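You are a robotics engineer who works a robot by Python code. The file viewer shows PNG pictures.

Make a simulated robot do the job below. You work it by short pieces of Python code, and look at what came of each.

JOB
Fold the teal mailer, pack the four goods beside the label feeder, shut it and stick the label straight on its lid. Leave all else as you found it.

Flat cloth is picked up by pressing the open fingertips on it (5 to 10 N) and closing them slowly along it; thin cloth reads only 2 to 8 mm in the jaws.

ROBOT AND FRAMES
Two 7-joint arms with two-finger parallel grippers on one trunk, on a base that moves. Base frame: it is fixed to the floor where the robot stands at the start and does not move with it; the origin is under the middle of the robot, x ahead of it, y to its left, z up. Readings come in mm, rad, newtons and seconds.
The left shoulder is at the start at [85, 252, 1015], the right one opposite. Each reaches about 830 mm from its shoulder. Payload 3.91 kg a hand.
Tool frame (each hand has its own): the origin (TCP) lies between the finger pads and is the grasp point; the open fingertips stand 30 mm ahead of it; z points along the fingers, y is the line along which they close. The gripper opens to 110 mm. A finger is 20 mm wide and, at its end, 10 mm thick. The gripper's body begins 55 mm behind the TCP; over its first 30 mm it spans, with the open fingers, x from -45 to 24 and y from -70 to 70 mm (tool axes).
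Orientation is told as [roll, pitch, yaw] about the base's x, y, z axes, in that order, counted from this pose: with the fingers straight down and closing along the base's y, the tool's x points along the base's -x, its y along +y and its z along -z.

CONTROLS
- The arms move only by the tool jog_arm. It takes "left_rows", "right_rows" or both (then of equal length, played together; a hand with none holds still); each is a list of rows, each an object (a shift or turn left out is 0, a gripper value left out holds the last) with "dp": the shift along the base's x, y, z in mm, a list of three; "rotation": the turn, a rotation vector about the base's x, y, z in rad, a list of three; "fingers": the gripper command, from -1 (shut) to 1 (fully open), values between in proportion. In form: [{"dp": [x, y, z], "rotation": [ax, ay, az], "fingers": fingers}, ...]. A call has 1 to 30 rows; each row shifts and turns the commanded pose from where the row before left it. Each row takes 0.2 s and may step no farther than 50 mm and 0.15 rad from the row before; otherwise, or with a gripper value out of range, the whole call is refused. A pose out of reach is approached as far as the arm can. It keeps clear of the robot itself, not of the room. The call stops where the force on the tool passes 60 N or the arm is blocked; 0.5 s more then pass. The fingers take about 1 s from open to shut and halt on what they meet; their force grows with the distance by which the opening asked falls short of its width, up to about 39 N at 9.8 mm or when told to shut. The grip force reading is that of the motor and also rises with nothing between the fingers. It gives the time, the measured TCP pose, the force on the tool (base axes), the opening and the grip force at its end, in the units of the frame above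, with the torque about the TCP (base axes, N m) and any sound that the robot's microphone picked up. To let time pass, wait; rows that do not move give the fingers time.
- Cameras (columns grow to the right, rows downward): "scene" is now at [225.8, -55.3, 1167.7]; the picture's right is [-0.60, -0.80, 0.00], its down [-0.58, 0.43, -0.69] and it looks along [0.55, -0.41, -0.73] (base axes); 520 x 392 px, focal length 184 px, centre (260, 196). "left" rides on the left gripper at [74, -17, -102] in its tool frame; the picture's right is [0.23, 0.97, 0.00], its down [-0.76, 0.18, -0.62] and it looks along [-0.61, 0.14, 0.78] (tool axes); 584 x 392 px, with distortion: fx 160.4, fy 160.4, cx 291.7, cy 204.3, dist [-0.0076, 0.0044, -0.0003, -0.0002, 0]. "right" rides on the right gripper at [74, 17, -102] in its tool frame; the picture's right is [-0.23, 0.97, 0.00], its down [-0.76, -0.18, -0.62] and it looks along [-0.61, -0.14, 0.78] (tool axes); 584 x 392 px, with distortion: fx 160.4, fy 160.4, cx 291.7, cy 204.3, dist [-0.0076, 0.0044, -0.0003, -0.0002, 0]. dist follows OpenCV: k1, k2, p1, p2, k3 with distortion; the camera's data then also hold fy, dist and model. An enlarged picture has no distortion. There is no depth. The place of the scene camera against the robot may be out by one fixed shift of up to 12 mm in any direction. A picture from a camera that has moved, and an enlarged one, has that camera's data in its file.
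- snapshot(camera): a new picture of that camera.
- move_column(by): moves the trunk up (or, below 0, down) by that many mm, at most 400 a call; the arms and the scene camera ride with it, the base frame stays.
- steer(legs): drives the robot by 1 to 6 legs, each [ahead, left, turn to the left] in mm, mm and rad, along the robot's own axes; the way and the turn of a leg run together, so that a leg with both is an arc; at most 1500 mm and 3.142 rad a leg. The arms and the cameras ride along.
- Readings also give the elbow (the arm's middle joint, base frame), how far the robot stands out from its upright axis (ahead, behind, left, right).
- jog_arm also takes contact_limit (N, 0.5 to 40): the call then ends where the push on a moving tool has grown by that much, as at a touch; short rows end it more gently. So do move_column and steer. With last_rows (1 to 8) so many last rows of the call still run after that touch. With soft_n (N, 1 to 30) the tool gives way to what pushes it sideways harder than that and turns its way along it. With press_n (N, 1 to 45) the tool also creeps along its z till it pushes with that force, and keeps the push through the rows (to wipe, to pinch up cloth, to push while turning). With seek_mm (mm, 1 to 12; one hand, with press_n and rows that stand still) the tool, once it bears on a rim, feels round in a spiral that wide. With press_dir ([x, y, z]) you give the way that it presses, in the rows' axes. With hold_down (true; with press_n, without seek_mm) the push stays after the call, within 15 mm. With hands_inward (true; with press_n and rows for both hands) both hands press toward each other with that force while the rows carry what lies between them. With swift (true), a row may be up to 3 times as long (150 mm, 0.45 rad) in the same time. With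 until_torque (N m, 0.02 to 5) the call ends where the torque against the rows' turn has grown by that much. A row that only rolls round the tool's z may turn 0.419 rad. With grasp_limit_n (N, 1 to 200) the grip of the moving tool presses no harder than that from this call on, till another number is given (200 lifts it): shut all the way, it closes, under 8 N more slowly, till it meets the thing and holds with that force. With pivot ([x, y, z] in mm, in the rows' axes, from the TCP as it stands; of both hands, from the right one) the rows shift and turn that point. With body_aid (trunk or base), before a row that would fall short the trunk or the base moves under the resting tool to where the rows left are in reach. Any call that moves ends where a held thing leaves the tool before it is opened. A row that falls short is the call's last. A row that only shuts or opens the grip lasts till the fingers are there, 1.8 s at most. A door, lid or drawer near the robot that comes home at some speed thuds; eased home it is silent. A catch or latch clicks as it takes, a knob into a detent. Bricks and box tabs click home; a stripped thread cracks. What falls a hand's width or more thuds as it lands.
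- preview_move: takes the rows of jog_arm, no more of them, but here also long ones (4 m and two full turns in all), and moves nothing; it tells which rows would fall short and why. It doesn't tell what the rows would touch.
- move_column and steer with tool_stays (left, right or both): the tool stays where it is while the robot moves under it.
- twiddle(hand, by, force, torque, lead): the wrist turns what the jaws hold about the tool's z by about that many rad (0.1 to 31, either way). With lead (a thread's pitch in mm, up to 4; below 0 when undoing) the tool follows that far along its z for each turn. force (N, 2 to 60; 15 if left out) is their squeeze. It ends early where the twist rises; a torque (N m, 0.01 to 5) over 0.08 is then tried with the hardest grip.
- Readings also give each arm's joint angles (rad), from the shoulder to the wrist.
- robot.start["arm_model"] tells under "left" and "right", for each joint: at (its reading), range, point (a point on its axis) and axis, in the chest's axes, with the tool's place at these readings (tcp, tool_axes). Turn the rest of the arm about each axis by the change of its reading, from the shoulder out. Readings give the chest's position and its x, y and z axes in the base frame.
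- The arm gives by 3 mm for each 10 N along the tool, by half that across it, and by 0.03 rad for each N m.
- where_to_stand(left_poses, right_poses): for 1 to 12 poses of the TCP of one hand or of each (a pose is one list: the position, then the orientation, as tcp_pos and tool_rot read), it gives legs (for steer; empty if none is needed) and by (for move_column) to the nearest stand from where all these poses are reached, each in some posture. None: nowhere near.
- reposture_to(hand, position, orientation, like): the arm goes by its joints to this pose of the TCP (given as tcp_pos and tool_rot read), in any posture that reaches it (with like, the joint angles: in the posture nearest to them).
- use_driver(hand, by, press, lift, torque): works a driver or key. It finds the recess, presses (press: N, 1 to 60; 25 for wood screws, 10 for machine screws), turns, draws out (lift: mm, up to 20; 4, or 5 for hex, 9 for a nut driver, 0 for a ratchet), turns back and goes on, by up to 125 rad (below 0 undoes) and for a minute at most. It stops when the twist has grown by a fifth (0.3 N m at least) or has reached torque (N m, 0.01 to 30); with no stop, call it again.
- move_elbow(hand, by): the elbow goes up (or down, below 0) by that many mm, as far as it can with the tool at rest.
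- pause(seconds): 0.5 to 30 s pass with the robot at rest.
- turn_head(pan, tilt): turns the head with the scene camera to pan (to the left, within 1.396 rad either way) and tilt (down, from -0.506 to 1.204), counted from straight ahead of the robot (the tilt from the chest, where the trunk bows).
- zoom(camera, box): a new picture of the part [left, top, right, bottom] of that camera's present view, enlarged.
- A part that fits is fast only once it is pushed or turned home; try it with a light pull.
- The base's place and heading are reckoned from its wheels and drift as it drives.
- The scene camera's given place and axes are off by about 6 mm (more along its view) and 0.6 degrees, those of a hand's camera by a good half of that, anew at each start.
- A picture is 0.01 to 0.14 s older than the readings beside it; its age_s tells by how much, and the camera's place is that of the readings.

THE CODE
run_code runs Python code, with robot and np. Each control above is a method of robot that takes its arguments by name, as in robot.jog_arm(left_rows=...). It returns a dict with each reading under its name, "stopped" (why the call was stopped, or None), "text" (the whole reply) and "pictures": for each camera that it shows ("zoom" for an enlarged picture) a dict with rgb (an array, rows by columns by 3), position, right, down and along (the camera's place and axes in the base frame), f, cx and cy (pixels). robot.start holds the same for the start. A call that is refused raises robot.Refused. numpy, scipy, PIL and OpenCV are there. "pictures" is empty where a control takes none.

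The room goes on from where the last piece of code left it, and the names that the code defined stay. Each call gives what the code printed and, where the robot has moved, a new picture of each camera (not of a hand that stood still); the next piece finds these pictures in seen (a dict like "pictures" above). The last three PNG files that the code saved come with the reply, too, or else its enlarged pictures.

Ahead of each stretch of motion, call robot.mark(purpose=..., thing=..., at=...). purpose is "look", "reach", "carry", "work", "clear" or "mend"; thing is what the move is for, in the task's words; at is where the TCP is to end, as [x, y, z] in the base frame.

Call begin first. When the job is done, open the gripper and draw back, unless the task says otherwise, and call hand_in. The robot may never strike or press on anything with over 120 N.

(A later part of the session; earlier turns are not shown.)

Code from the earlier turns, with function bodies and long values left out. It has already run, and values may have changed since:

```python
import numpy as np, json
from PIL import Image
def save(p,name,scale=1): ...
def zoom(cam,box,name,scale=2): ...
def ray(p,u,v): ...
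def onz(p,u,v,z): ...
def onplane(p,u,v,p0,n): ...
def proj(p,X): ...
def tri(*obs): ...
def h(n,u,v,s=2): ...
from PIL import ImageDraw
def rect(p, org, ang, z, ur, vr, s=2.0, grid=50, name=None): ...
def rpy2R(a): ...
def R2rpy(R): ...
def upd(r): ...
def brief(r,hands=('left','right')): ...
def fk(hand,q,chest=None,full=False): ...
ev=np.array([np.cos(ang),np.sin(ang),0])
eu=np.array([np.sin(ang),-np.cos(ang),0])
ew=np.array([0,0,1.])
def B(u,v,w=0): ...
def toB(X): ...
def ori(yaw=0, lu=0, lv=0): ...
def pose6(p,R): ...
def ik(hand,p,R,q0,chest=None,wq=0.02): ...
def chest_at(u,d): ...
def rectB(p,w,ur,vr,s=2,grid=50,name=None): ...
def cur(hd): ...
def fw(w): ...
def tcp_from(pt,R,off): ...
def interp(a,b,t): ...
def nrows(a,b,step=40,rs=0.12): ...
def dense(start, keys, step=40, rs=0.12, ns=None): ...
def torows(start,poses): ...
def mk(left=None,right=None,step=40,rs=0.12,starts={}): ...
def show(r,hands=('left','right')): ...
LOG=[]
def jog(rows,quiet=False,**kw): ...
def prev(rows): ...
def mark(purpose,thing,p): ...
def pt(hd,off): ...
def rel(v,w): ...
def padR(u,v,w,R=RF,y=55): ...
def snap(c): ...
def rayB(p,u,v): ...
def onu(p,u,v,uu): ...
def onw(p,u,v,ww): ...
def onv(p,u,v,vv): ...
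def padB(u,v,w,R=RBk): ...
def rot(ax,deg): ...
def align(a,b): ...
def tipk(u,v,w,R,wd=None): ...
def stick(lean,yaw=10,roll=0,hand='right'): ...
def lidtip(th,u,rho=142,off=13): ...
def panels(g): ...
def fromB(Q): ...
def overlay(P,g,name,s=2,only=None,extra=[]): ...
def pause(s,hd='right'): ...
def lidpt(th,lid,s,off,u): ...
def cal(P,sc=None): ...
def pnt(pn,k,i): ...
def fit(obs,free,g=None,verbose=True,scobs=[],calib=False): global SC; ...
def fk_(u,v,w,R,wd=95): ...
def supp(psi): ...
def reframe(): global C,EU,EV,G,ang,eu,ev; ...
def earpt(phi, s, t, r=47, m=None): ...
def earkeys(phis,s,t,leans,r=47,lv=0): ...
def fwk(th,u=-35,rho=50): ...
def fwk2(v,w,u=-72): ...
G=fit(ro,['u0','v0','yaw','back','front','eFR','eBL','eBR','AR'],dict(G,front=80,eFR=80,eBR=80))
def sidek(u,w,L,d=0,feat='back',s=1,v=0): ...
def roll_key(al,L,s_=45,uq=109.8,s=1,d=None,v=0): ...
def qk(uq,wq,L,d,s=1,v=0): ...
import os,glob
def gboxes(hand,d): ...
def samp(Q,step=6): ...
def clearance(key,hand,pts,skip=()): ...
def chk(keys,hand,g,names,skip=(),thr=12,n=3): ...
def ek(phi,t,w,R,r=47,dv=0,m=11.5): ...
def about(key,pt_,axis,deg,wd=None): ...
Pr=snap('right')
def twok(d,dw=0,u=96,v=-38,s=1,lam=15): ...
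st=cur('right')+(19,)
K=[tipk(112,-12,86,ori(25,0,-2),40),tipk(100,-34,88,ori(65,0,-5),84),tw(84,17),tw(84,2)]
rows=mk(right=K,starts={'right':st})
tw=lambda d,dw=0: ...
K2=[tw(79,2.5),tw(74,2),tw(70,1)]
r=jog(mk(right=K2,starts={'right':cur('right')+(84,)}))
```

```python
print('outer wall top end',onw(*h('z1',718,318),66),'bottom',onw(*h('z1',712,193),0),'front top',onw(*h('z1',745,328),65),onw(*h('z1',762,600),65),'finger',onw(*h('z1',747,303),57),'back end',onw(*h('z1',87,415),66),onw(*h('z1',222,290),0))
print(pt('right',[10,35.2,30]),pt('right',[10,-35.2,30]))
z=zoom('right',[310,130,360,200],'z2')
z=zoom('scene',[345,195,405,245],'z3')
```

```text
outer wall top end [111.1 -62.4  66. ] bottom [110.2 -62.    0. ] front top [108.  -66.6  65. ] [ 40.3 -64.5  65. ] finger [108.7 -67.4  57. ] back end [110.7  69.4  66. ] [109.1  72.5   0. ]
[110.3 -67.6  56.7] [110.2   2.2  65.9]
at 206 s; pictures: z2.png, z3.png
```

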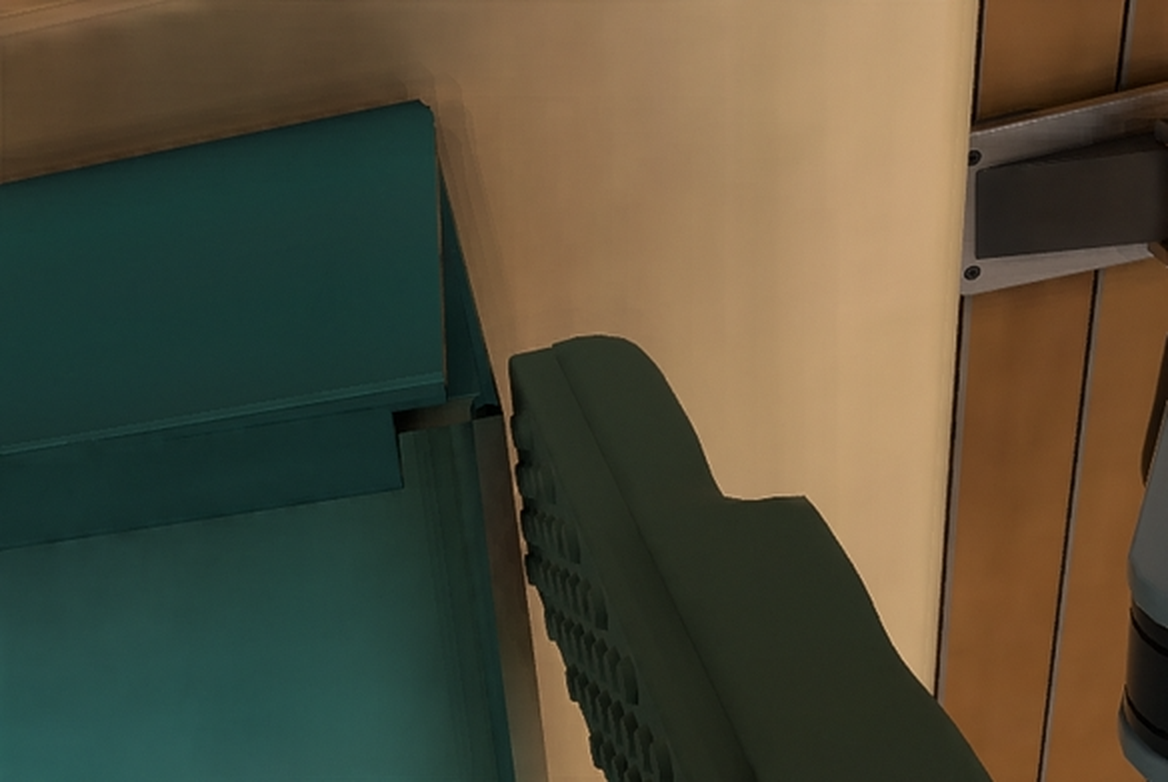

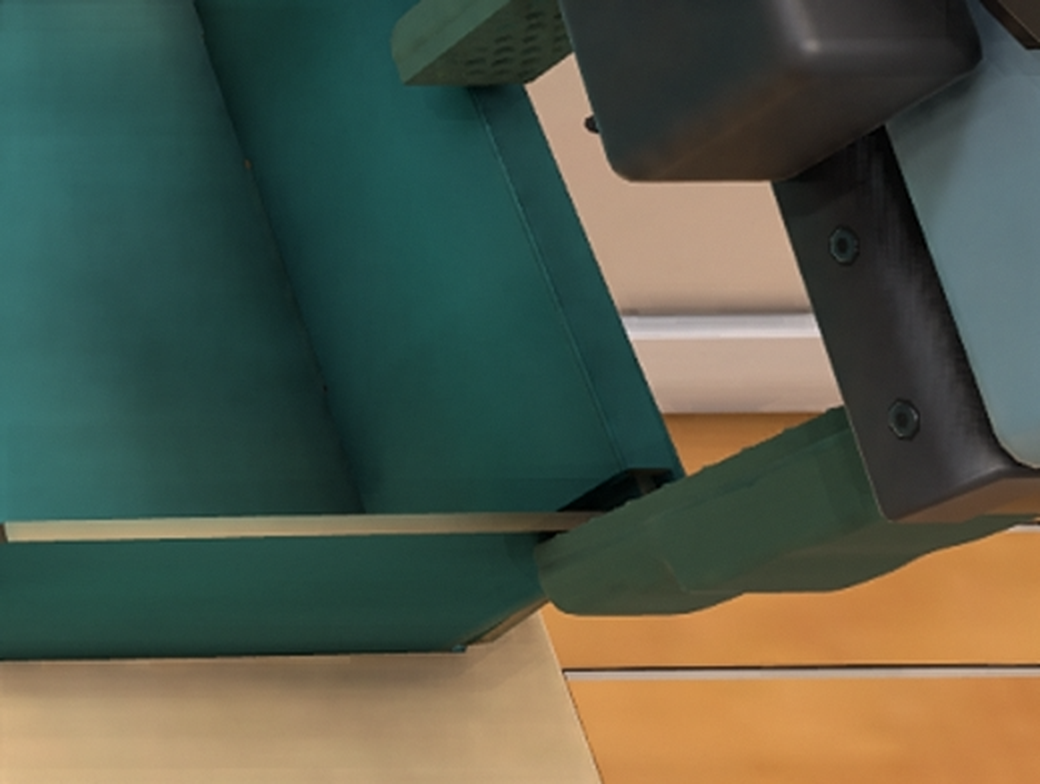

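```python
rows=[{}]*3+[{'dp':list(ev*2.5),'fingers':65/55-1}]+[{}]*4
r=upd(robot.jog_arm(right_rows=rows,press_n=28,press_dir=[0,0,-1])); show(r)
z=zoom('right',[310,130,360,200],'z2')
z=zoom('left',[45,110,100,170],'z1')
```

```text
t 207.5 stopped: None {}
  left tcpB [-103.9   14.1   50.6] tipB [-104.    18.5   20.9] F_uvw [0.7 3.7 9. ] T [-0.43  0.03  0.01] w 1.9 g 38.9 q [ 1.83  0.08 -1.62  1.71  1.26 -1.54  1.64]
  right tcpB [100.  -36.4  89.5] tipB [100.3 -31.5  59.9] F_uvw [ 2.4 -7.8 27.6] T [ 0.56 -0.17 -0.02] w 66.1 g 3.9 q [ 1.6   1.13 -1.27  2.4   1.26 -1.61 -0.34]
  TEXT: ['left_mean force: [2.71, -0.75, 9.58]', 'right_mean force: [-7.68, -0.12, 27.94]', "right joints allow a turn about the tool's z of: [3.316, -2.618]"]
at 208 s; pictures: scene, right, z2.png, z1.png
```

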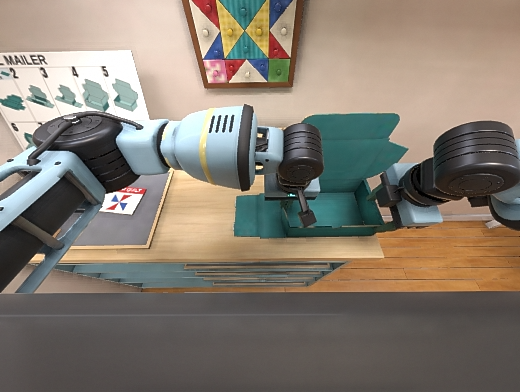

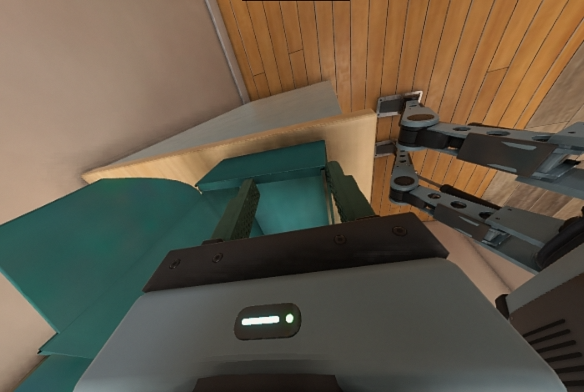

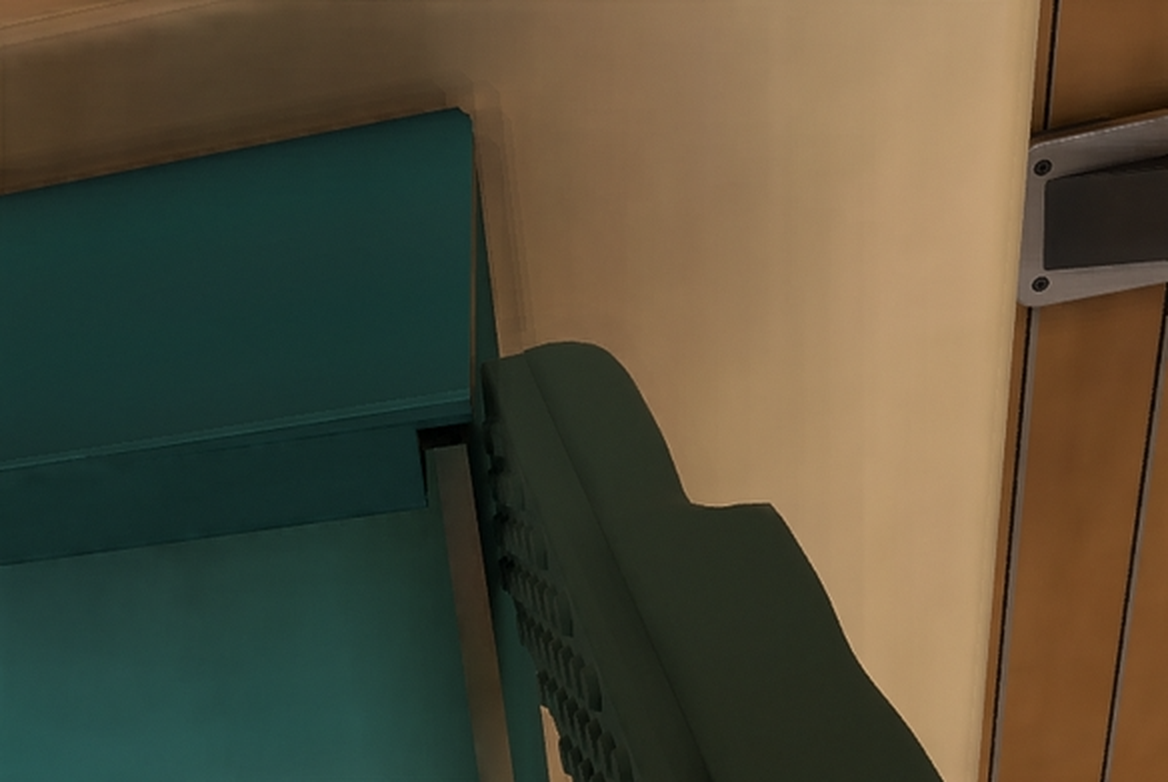

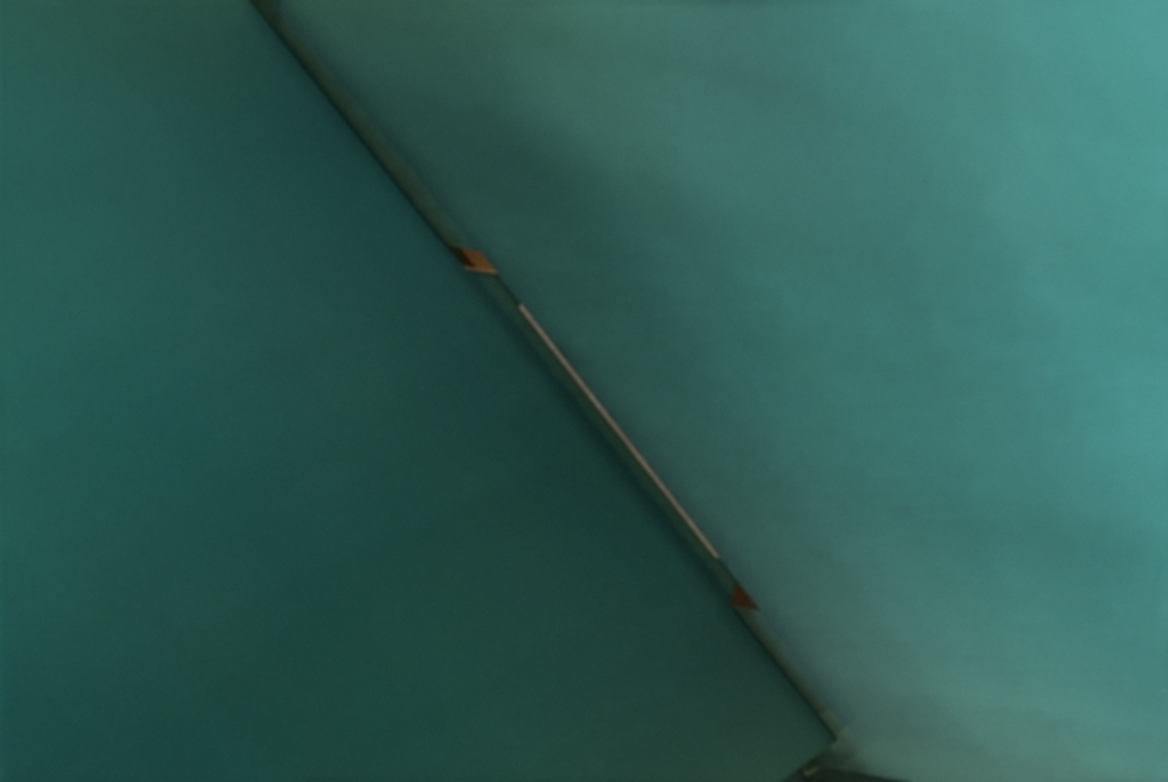

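View c1.png

```text
The path c1.png is not an absolute path, it should start with `/`. Maybe you meant /c1.png?
```

```python
print(os.getcwd())
names=['a1','a3','b1','b2','b3','g1','g2','c1','c2','c3','d1','d2','e2','e3','r1','l1']
ims=[Image.open(n+'.png').convert('RGB').resize((390,294)) for n in names]
M=Image.new('RGB',(1560,1176))
for i,im in enumerate(ims):
    ImageDraw.Draw(im).text((5,5),names[i],fill=(255,0,0)); M.paste(im,(390*(i%4),294*(i//4)))
M.save('m.png')
```

```text
/workdir/runs/start0
at 208 s; pictures: m.png
```

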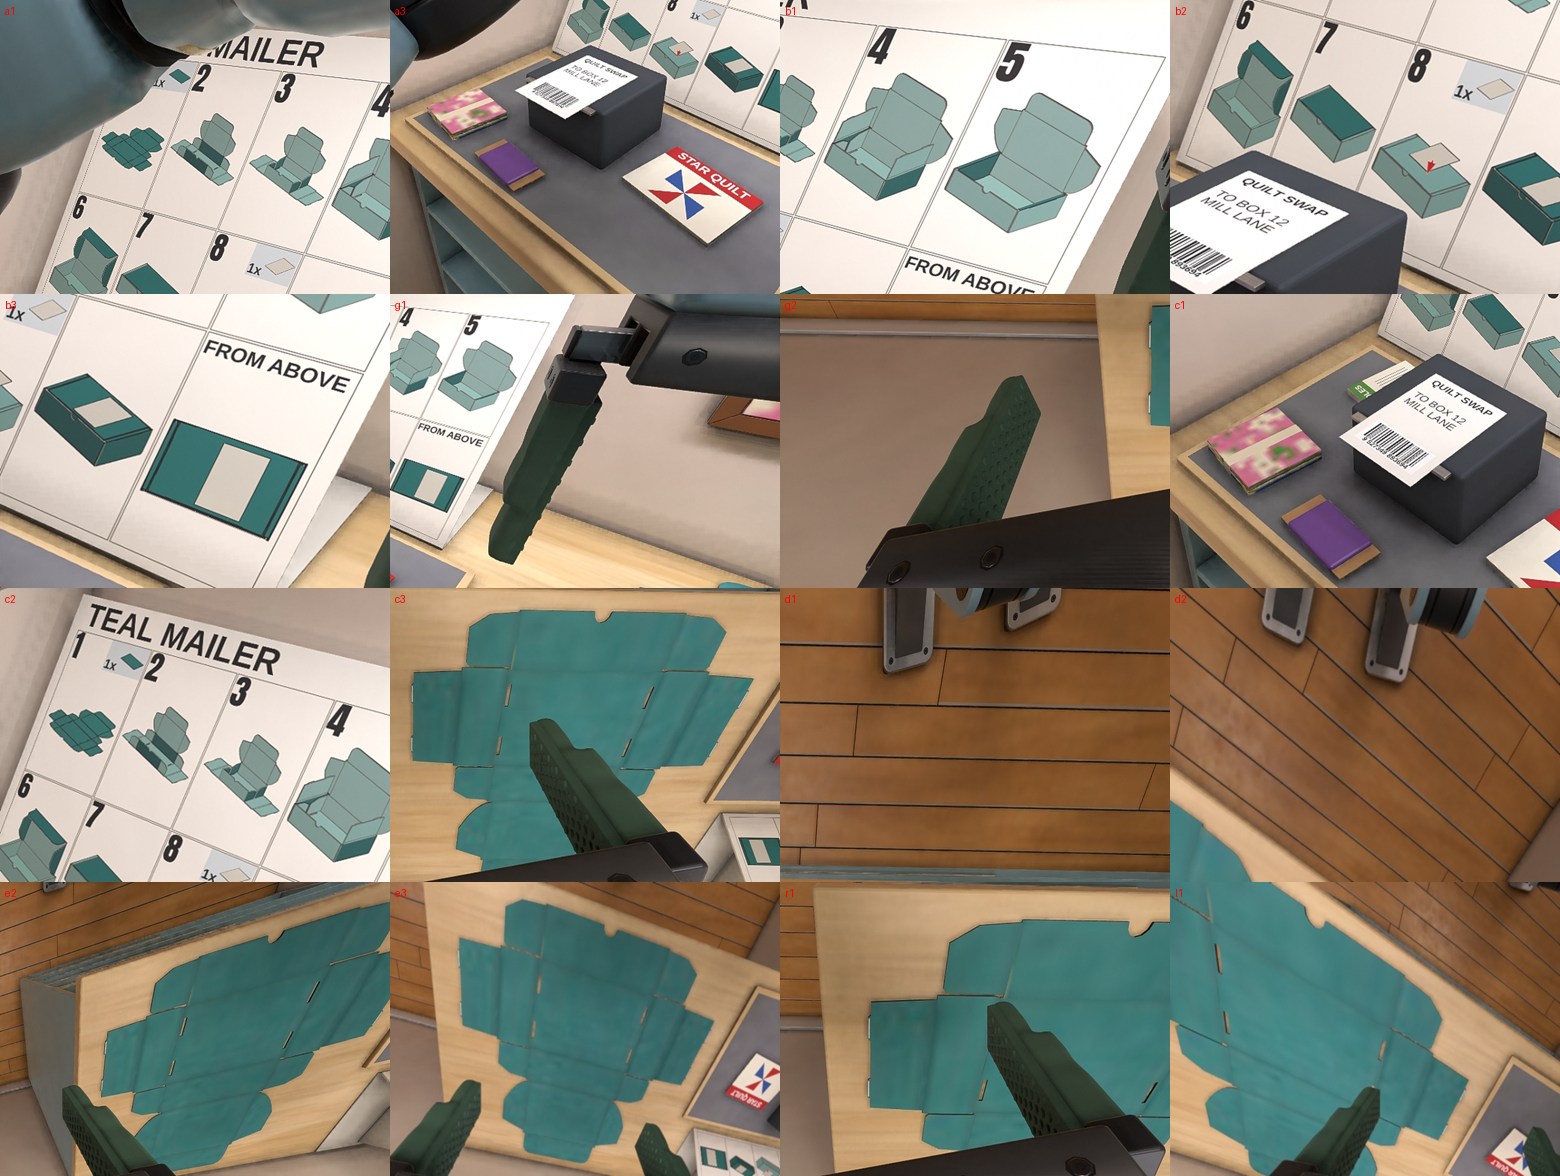

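```python
for l in LOG:
    if 135<l['time_s']<172.5:
        p=np.array(l['right_tcp_pos'],float);R=rpy2R(l['right_tool_rot']);d=l['right_width'];F=np.array(l['right_force'])
        L=np.degrees(np.arctan2(-R[:,2]@eu,-R[2,2]))
        print(l['time_s'],'L %.0f d %.1f'%(L,d),'in',toB(p+R@[0,d/2,30]).round(1),'out',toB(p+R@[0,-d/2,30]).round(1),'F',np.array([F@eu,F@ev,F[2]]).round(1),'g',l['right_grip_force'],l['stopped'])
```

```text
137.1 L 3 d 0.3 in [-72.6 -48.8  42. ] out [-72.3 -48.8  42. ] F [ 0.1 -3.3  2.6] g 30.2 None
139.0 L 3 d 0.3 in [-73.6 -37.7  33.3] out [-73.3 -37.8  33.3] F [-1.  -4.8  3.9] g 30.9 stopped in row 5 (right hand): the force on the tool changed by as much as was asked; the commanded pose now lies on the row's line, as far along as the tool got
142.0 L 13 d 0.3 in [ 145.7 -104.2    6.3] out [ 146.  -104.2    6.2] F [ 0.6 -0.  -1.1] g 30.8 None
145.0 L 14 d 0.3 in [ 63.4 -42.2   8.7] out [ 63.7 -42.3   8.6] F [0.5 1.  0.6] g 30.1 None
146.4 L 12 d 0.3 in [49.1 -1.5  7.8] out [49.4 -1.5  7.7] F [-0.   0.1  0.6] g 30.2 None
147.8 L 12 d 0.3 in [49.4 -0.5  4.1] out [49.7 -0.5  4. ] F [ 0.3  0.5 -0.2] g 30.5 stopped in row 4 (right hand): the force on the tool changed by as much as was asked; the commanded pose now lies on the row's line, as far along as the tool got
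148.6 L 12 d 0.3 in [48.4 -1.5  3. ] out [48.7 -1.5  3. ] F [ 2.2 -3.  23.3] g 30.5 None
151.9 L 12 d 0.3 in [48.3 -1.4  2.9] out [48.6 -1.4  2.8] F [ 2.1 -4.4 24.5] g 30.7 None
153.0 L 12 d 0.3 in [48.1 -1.5  2.9] out [48.4 -1.6  2.9] F [ 1.4 -5.1 25.2] g 30.3 None
154.7 L 12 d 0.3 in [48.2 -1.6  2.9] out [48.5 -1.6  2.8] F [ 2.5 -4.1 23.1] g 30.2 None
158.5 L 60 d 0.3 in [256.2   0.6 -32.8] out [256.3   0.6 -33. ] F [-0.8 -0.1  0. ] g 29.9 None
161.5 L 53 d 36.1 in [107.3  -0.3 103.1] out [ 1.29e+02 -1.00e-01  7.43e+01] F [0.3 0.3 0.3] g 0.3 None
164.9 L 10 d 57.2 in [56.   0.4 52.1] out [112.3  -0.   41.9] F [ 1.1 -0.3  1.9] g 0.1 None
167.8 L 1 d 23.0 in [86.5 -0.4 27.8] out [109.5  -0.4  27.4] F [-9.3 -2.7 27.4] g 31.0 None
170.8 L -0 d 38.5 in [72.3 -0.1  4.2] out [ 1.108e+02 -1.000e-01  4.200e+00] F [1.8 0.2 2.7] g 1.4 None
172.1 L -0 d 23.7 in [86.4  0.8  3.3] out [110.1   0.8   3.3] F [2.2 1.9 0.2] g 4.5 None
at 208 s; pictures: none, as the robot has not moved
```

```python
p,R=cur('right'); st=(p-ew*10+ev*1,R,65)
K=[(p+ew*3.5,R,65),(p+ew*16-ev*3,R,76),tipk(103,-22,86,ori(55,0,-4),60),tipk(106,-4,82,ori(12,0,0),34),tipk(106,2,72,ori(1,0,0),30),tipk(106,2,40,ori(1,0,0),28)]
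chk([st]+K,'right',dict(G,v0=2,yaw=1.2),['lid','dR','front','spR','outR','inR'],thr=8)
rows=mk(right=K,starts={'right':st}); prev(rows)
mark('reach','teal mailer right wall',tipk(105,2,12,ori(1,0,0))[0])
r=jog(rows)
Pr=snap('right'); overlay(Pr,dict(G,v0=2,yaw=1.2),'r.png')
z=zoom('left',[45,110,100,170],'z1')
```

```text
1 [100. -32.  63.] {'front': (-4.1, 'f+'), 'spR': (-3.8, 'f-'), 'outR': (-2.8, 'f-'), 'inR': (-3.5, 'f-')}
2 [100. -35.  76.] {'front': (1.6, 'f+'), 'outR': (6.4, 'f+')}
{'right_rows': 18} every row is in reach
t 211.7 stopped: None {}
  right tcpB [105.1   1.9  68.9] tipB [104.3   2.2  38.9] F_uvw [ 0.   0.  -0.1] T [ 0.01 -0.02  0.01] w 28.3 g 0.1 q [ 1.55  1.04 -1.22  2.15  1.37 -1.63  1.05]
  TEXT: ["right joints allow a turn about the tool's z of: [1.92, -4.014]"]
at 212 s; pictures: scene, right, r.png, z1.png
```

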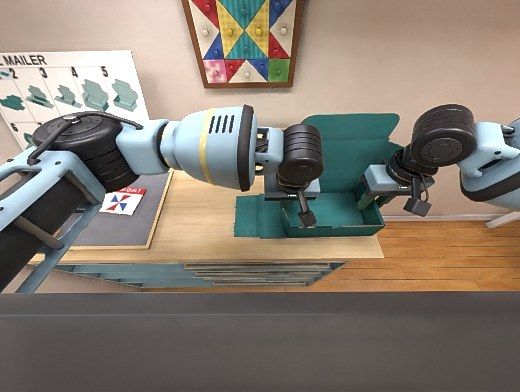

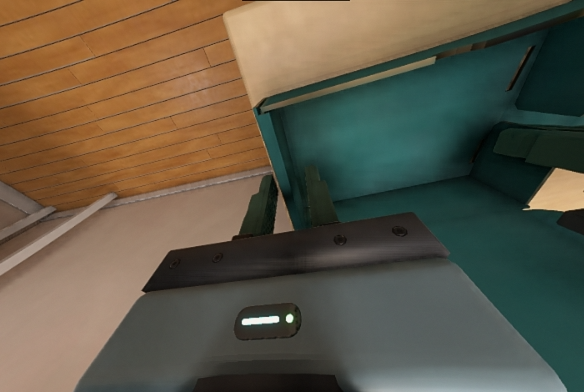

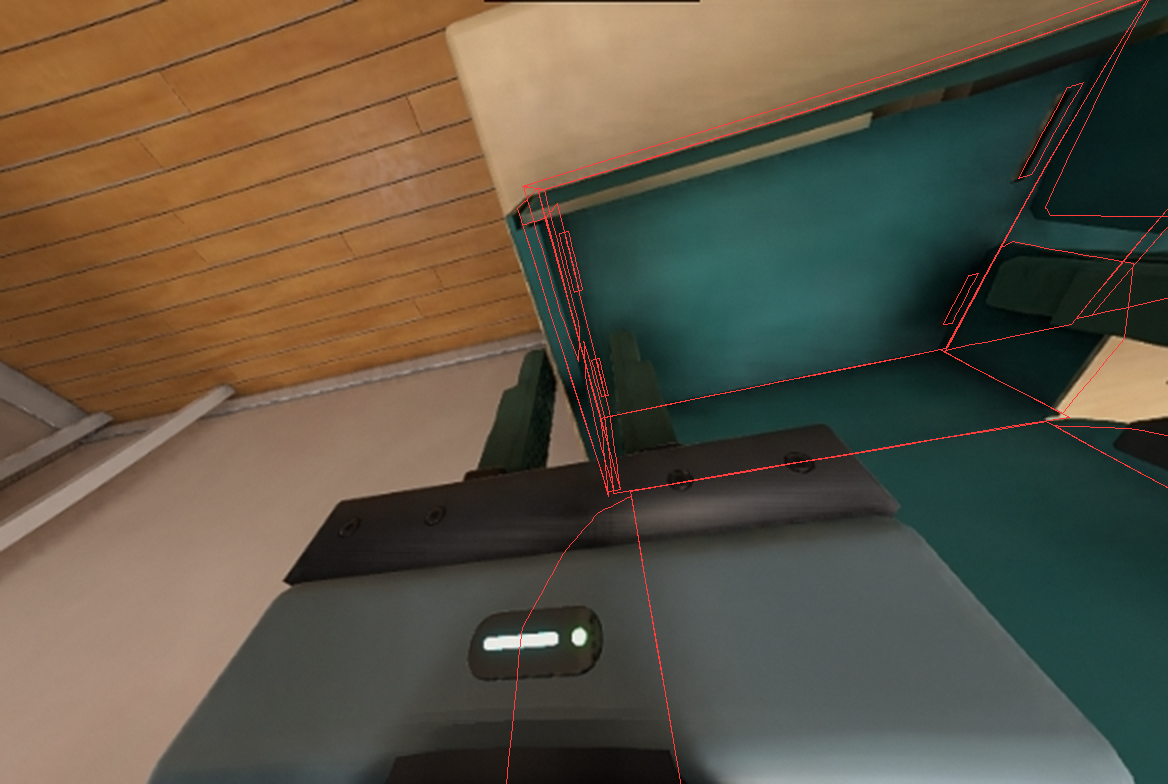

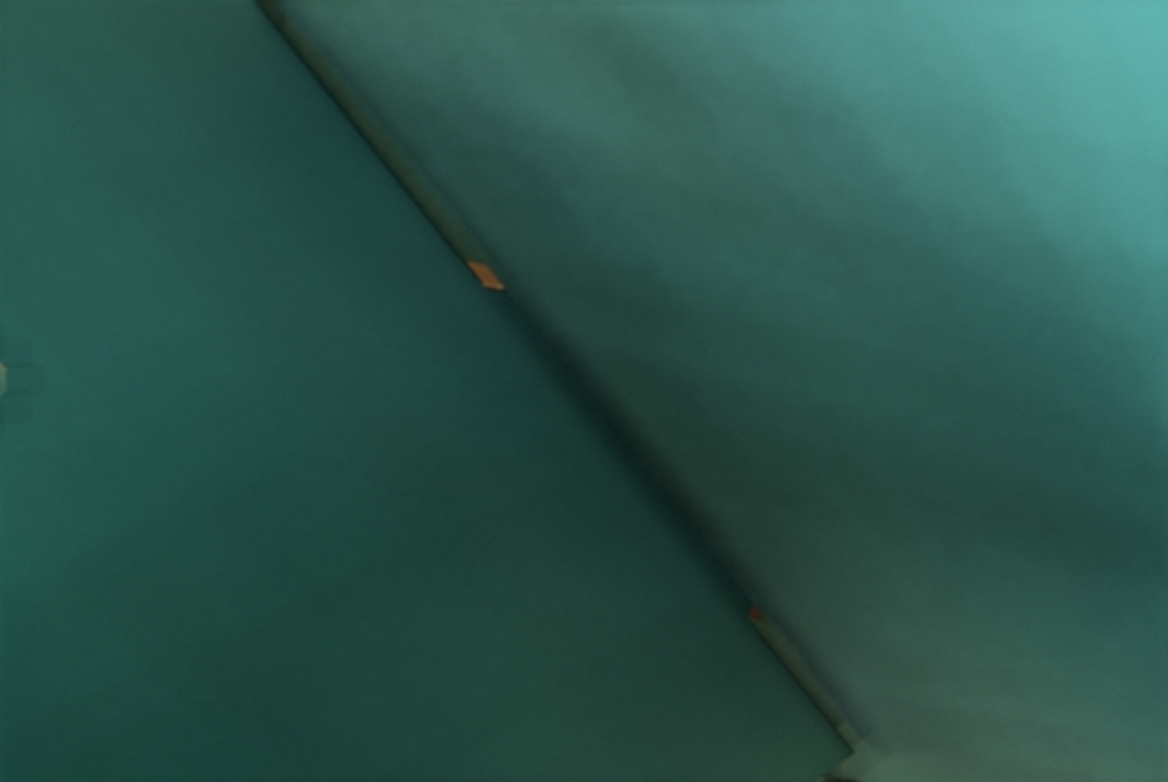

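```python
z=zoom('right',[235,80,310,140],'z1')
kh=tipk(105.2,2.5,14,ori(0.8,0,0),0)
rows=mk(right=[tipk(105.2,2.5,15,ori(0.8,0,0),20),kh],starts={'right':cur('right')+(28,)}); rows['right_rows'][-1]['fingers']=fw(20); rows['right_rows'].append({'fingers':-1})
r=jog(rows); show(r,['left'])
z=zoom('right',[200,80,380,240],'z2')
z=zoom('left',[45,110,100,170],'z3')
```

```text
t 212.9 stopped: None {}
  right tcpB [107.4   2.9  44.1] tipB [107.3   2.9  14.1] F_uvw [ 2.9  0.  -0.2] T [-0.   -0.16 -0.05] w 8.6 g 39.0 q [ 1.51  1.03 -1.25  2.13  1.31 -1.61  1.04]
  TEXT: ["right joints allow a turn about the tool's z of: [1.92, -4.014]"]
t 212.9 stopped: None {}
  left tcpB [-103.6   14.4   50.5] tipB [-103.7   18.7   20.8] F_uvw [-1.6 -0.  11. ] T [-0.25  0.01  0.07] w 2.3 g 39.1 q [ 1.83  0.08 -1.62  1.72  1.25 -1.54  1.65]
  TEXT: ["right joints allow a turn about the tool's z of: [1.92, -4.014]"]
at 213 s; pictures: scene, right, z1.png, z2.png, z3.png
```

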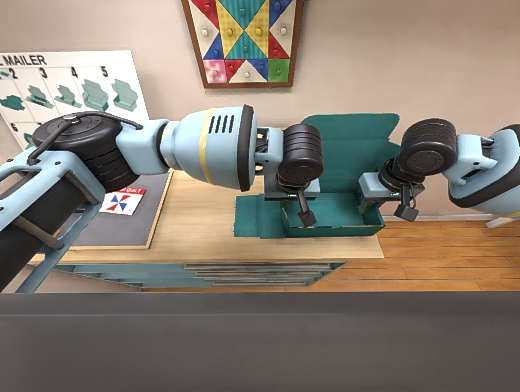

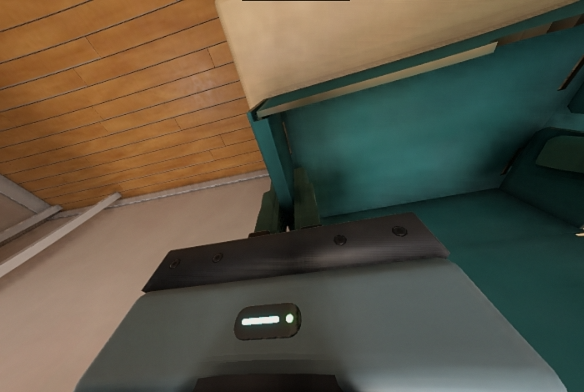

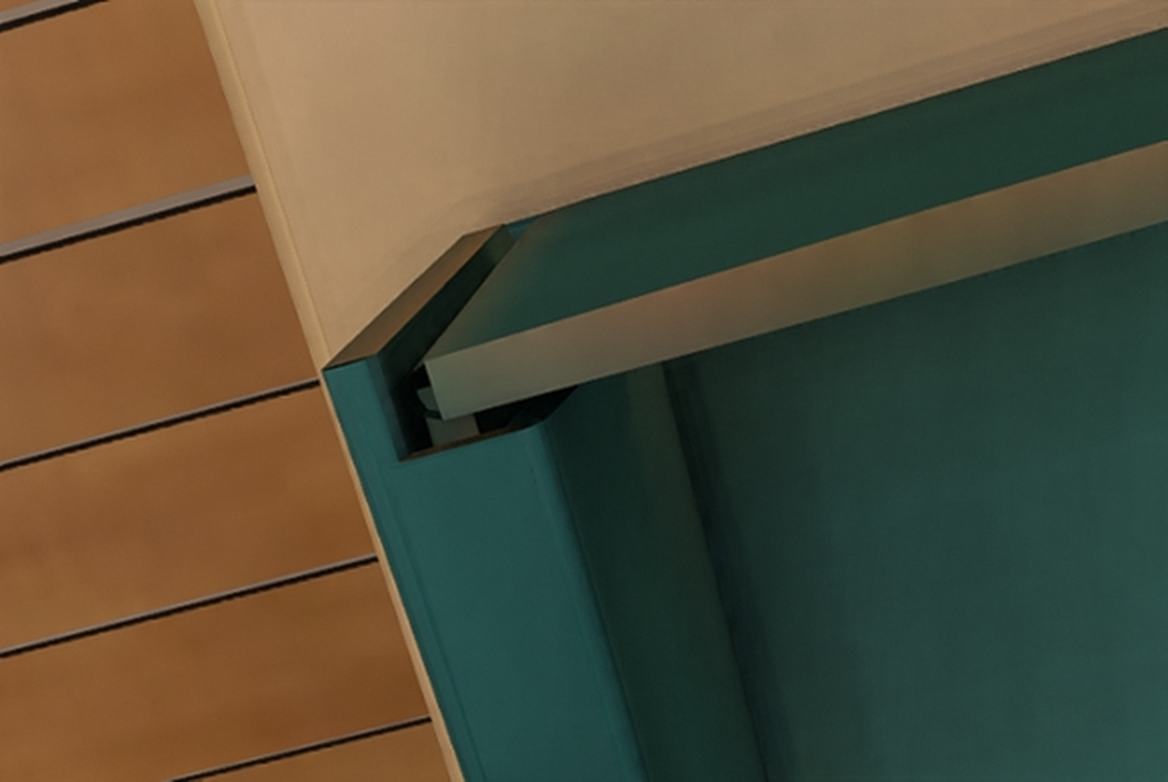

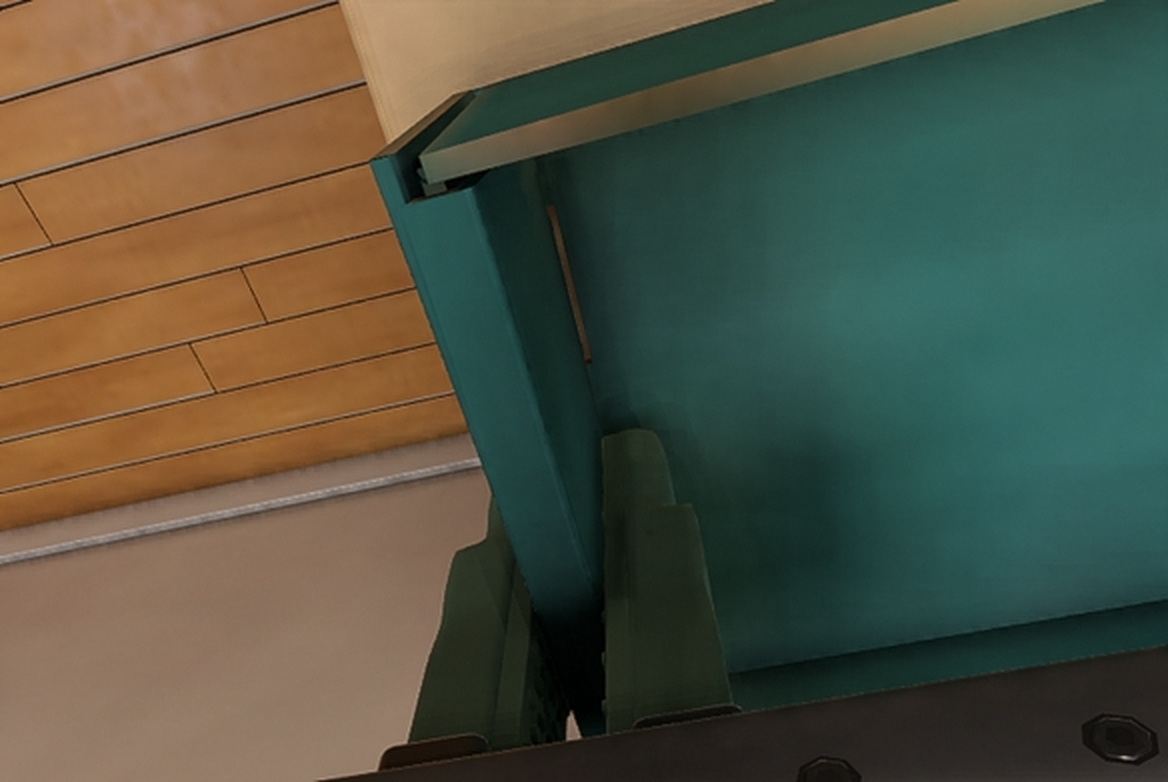

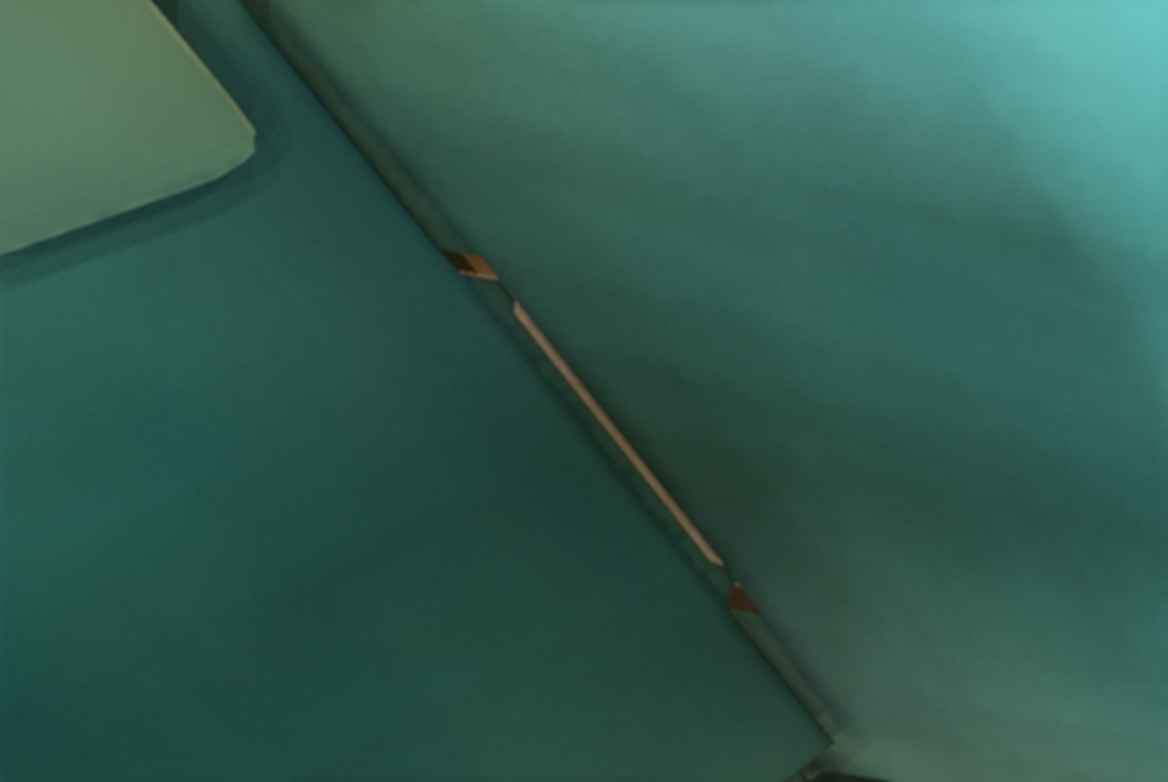

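```python
DU,DV=-152,22
pR,RR=cur('right'); pL,RL=cur('left')
stL=(pL-ew*4.5,RL,0)
def rk(du,dv,dw): return (pR+eu*du+ev*dv+ew*dw,RR,0)
u0=2.5+DU; v0=2.5+DV
KL=[tipk(-106,14,50,ori(0,-2,-6),24),tipk(-112,12,76,ori(0,-5,-4),24),tipk(-200,14,82,ori(0,-17,0),10),tipk(-320,20,66,ori(0,-38,0),0),tipk(u0-229,v0,34,ori(0,-55,0),0),tipk(u0-229,v0,34,ori(0,-55,0),0)]
KR=[rk(0,0,0),rk(0,0,0),rk(-3,0,8),rk(-28,5,34),rk(-68,12,62),rk(DU,DV,62)]
rows=mk(left=KL,right=KR,starts={'left':(pL,RL,24),'right':rk(0,0,0)},step=35)
rows['left_rows']=[{'dp':[0,0,4.0]},{'fingers':fw(24)}]+rows['left_rows']; rows['right_rows']=[{},{}]+rows['right_rows']
prev(rows)
# clearance of the left hand to the moving box
for kl,kr in zip(dense((pL,RL,24),KL,ns=[3]*6),dense(rk(0,0,0),KR,ns=[3]*6)):
    d_=toB(kr[0])-toB(pR); g=dict(G,u0=2.5+d_[0],v0=2.5+d_[1],w0=d_[2],front=90); pn=panels(g)
    c={k:clearance(kl,'left',fromB(samp(pn[k]))) for k in('outL','inL','eFL','eBL','dL','lid','front')}
    c={k:v for k,v in c.items() if v[0]<14}
    if c: print(toB(kl[0]+30*kl[1][:,2]).round(),c)
```

```text
{'left_rows': 17, 'right_rows': 17} every row is in reach
[-104.   17.   31.] {'eFL': (13.6, 'f+'), 'eBL': (9.3, 'f-')}
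[-105.   16.   40.] {'eFL': (13.9, 'f-'), 'eBL': (8.5, 'f-')}
[-106.   14.   50.] {'eFL': (13.2, 'f-'), 'eBL': (7.9, 'f-')}
[-108.   13.   59.] {'eBL': (7.5, 'f-')}
[-110.   13.   67.] {'eBL': (13.2, 'f-')}
[-378.   24.   34.] {'inL': (7.4, 'f-')}
at 213 s; pictures: scene
```

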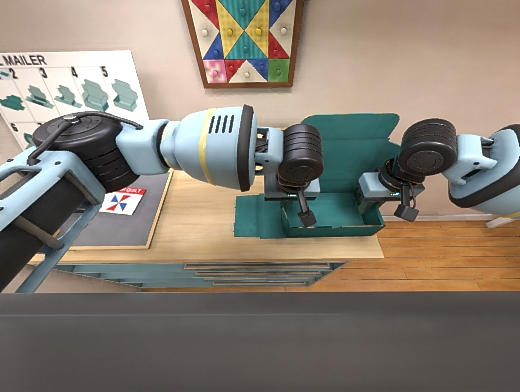

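```python
KR=[rk(0,0,0),rk(0,0,0),rk(-3,0,10),rk(-28,5,42),rk(-68,12,72),rk(DU,DV,72)]
rows=mk(left=KL,right=KR,starts={'left':(pL,RL,24),'right':rk(0,0,0)},step=35)
rows['left_rows']=[{'dp':[0,0,4.0]},{'fingers':fw(24)}]+rows['left_rows']; rows['right_rows']=[{},{}]+rows['right_rows']
mark('carry','teal mailer',KR[-1][0])
r=jog(rows)
g=dict(G,u0=u0,v0=v0,w0=72,front=90,eBL=80)
Pl=snap('left'); overlay(Pl,g,'l.png'); Pr=snap('right'); overlay(Pr,g,'r.png')
z=zoom('scene',[120,90,340,260],'z4'); overlay(cal(z),g,'z4.png')
```

```text
t 217.6 stopped: None {}
  left tcpB [-405.7   21.7   48.2] tipB [-381.1   22.    30.9] F_uvw [-0.6 -0.1  0.6] T [-0.01 -0.01 -0.03] w 0.0 g 29.5 q [ 1.24  1.22 -1.13  1.88  2.19 -0.94  0.24]
  right tcpB [-46.9  24.6 116. ] tipB [-47.   24.6  86. ] F_uvw [ 0.4 -0.1 -0.5] T [ 0.04 -0.08  0.02] w 8.6 g 39.0 q [ 1.76  0.56 -1.31  1.99  1.44 -1.77  1.37]
  TEXT: ["left joints allow a turn about the tool's z of: [3.316, -2.967]", "right joints allow a turn about the tool's z of: [1.571, -4.363]"]
at 218 s; pictures: scene, right, left, l.png, r.png, z4.png
```

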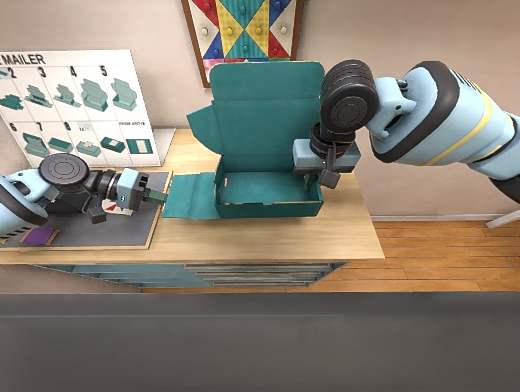

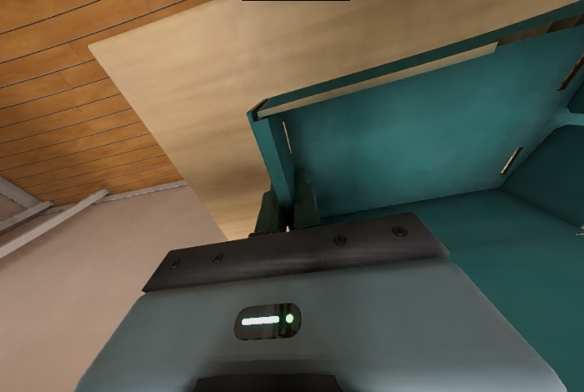

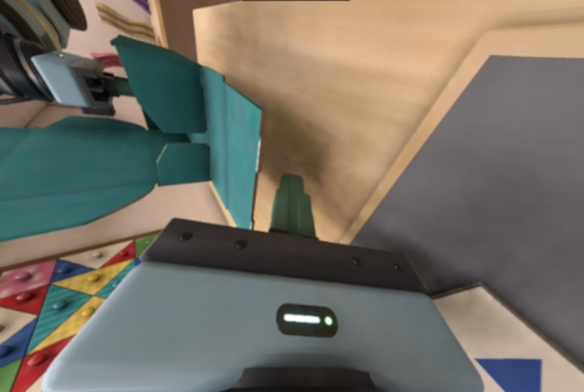

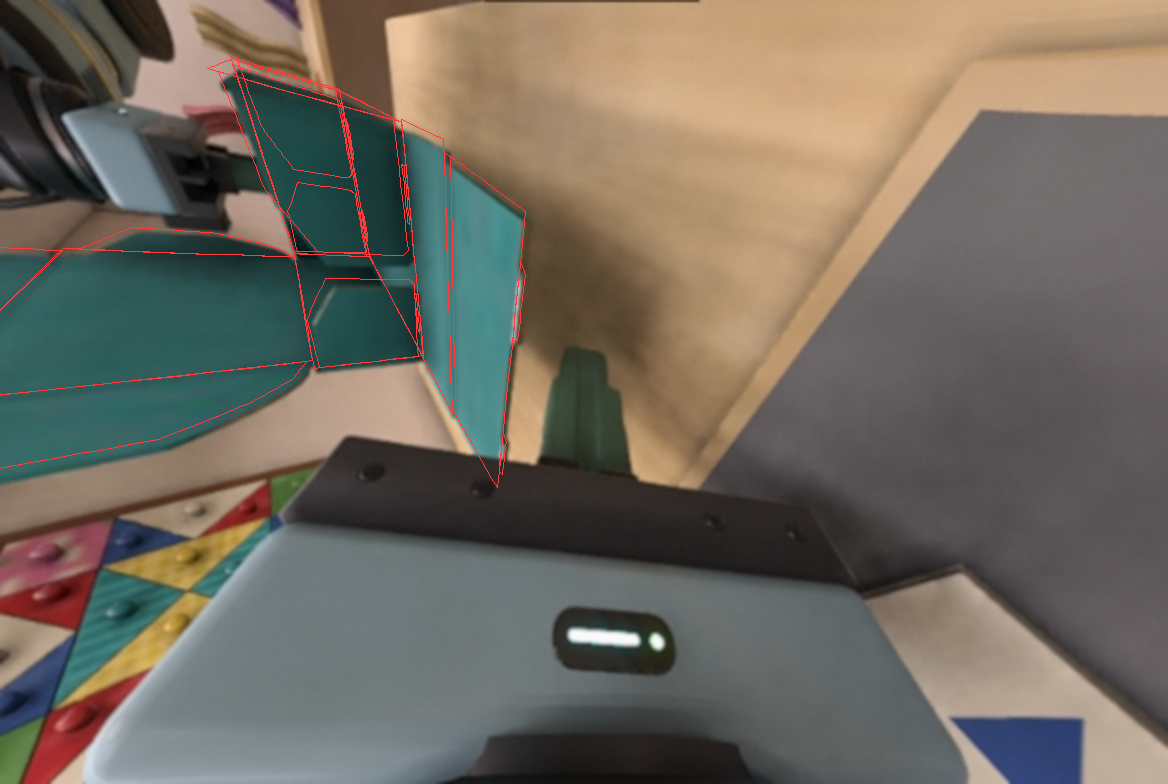

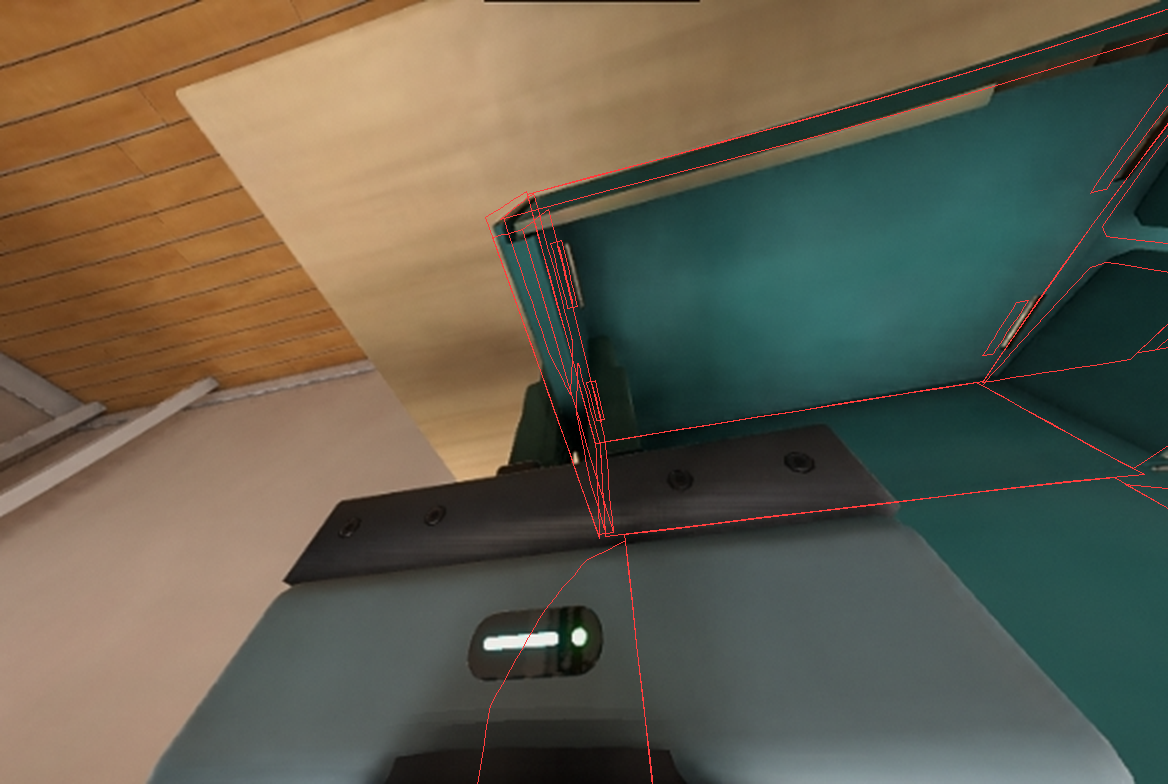

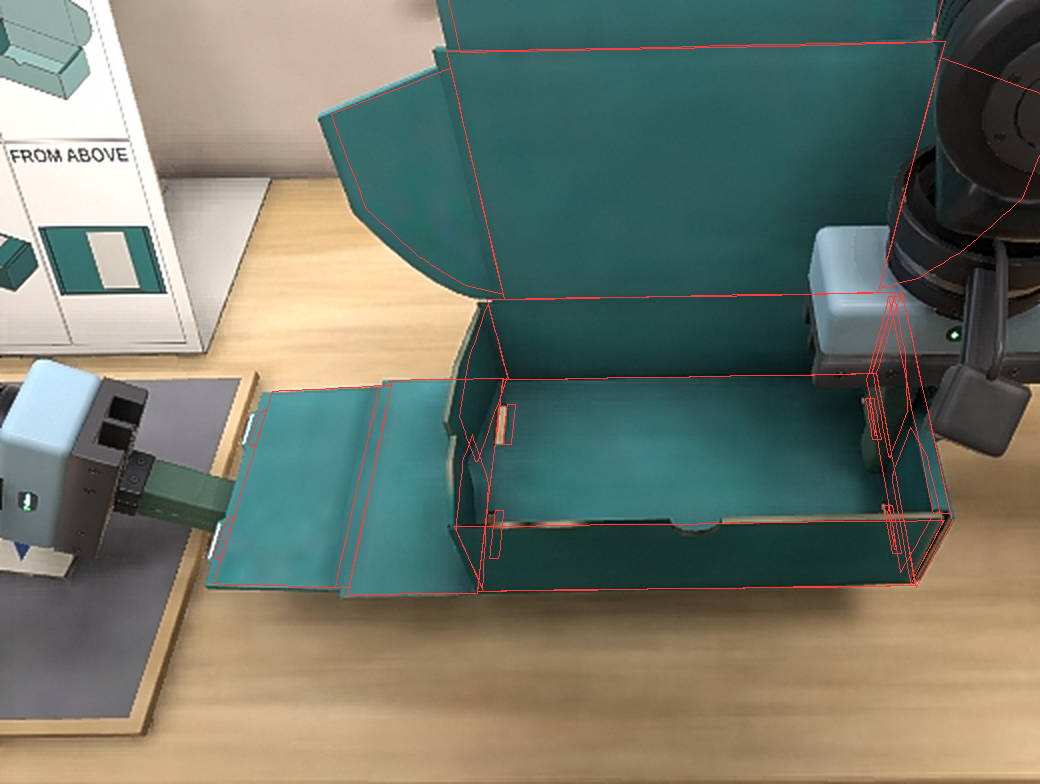

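```python
G.update(u0=-152,v0=24.5,yaw=0.3,front=90.5,back=90,eBL=80,eFL=85); reframe()
def sw(a,rho,L,d): 
    a=np.radians(a); return sidek(107.5+rho*np.cos(a),1+rho*np.sin(a),L,d,s=-1)
pR,RR=cur('right'); stL=cur('left')+(0,)
KL=[sw(19,118,55,0),sw(23,114,55,0),sw(28,113,55,0),sw(33,113,55,0)]
KR=[(pR-ew*dw,RR,0) for dw in (30,56,68,75.5)]
KS=[sw(45,113,55,0),sw(57,113,54,8),sw(69,112,54,18),sw(81,111,53,28),sw(92,109,53,36),sidek(93,112,53,44,s=-1),sidek(81,112,53,52,s=-1)]
KS+=[qk(110.3,w_,L_,57.5,s=-1) for w_,L_ in zip(np.linspace(58.5,39,8),np.linspace(52,10,8))]
KS2=[qk(110.3,28,6,56,s=-1),qk(110.3,17,3,52,s=-1),qk(110.3,8,0,46,s=-1),qk(110.3,5,0,38.5,s=-1)]
chk([KL[-1]]+KS+KS2,'left',G,['lid','dL','back','front'])
prev(mk(left=KL+KS+KS2,starts={'left':stL},step=100,rs=1))
mark('carry','teal mailer',KR[-1][0])
r=jog(mk(left=KL,right=KR,starts={'left':stL,'right':(pR,RR,0)}))
g=dict(G,AL=25,BL=9,CL=8)
Pl=snap('left'); overlay(Pl,g,'l.png'); Pr=snap('right'); overlay(Pr,g,'r.png')
z=zoom('scene',[140,130,340,260],'z4'); overlay(cal(z),g,'z4.png')
```

```text
{'left_rows': 23} every row is in reach
t 218.8 stopped: None {}
  left tcpB [-230.9   -0.    75.3] tipB [-2.064e+02  1.000e-01  5.800e+01] F_uvw [-0.2 -0.6 -2.5] T [-0.02  0.08 -0.02] w 0.0 g 29.9 q [ 1.29  1.2  -1.12  1.94  2.15 -0.93  0.36]
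  right tcpB [103.1  -1.   42.6] tipB [102.2  -0.9  12.6] F_uvw [ 1.  -0.8 10.4] T [-0.07  0.58 -0.13] w 8.6 g 39.3 q [ 1.64  0.58 -1.4   1.96  1.3  -1.64  1.33]
  TEXT: ["left joints allow a turn about the tool's z of: [3.491, -2.793]", "right joints allow a turn about the tool's z of: [1.745, -4.363]"]
at 219 s; pictures: scene, right, left, l.png, r.png, z4.png
```

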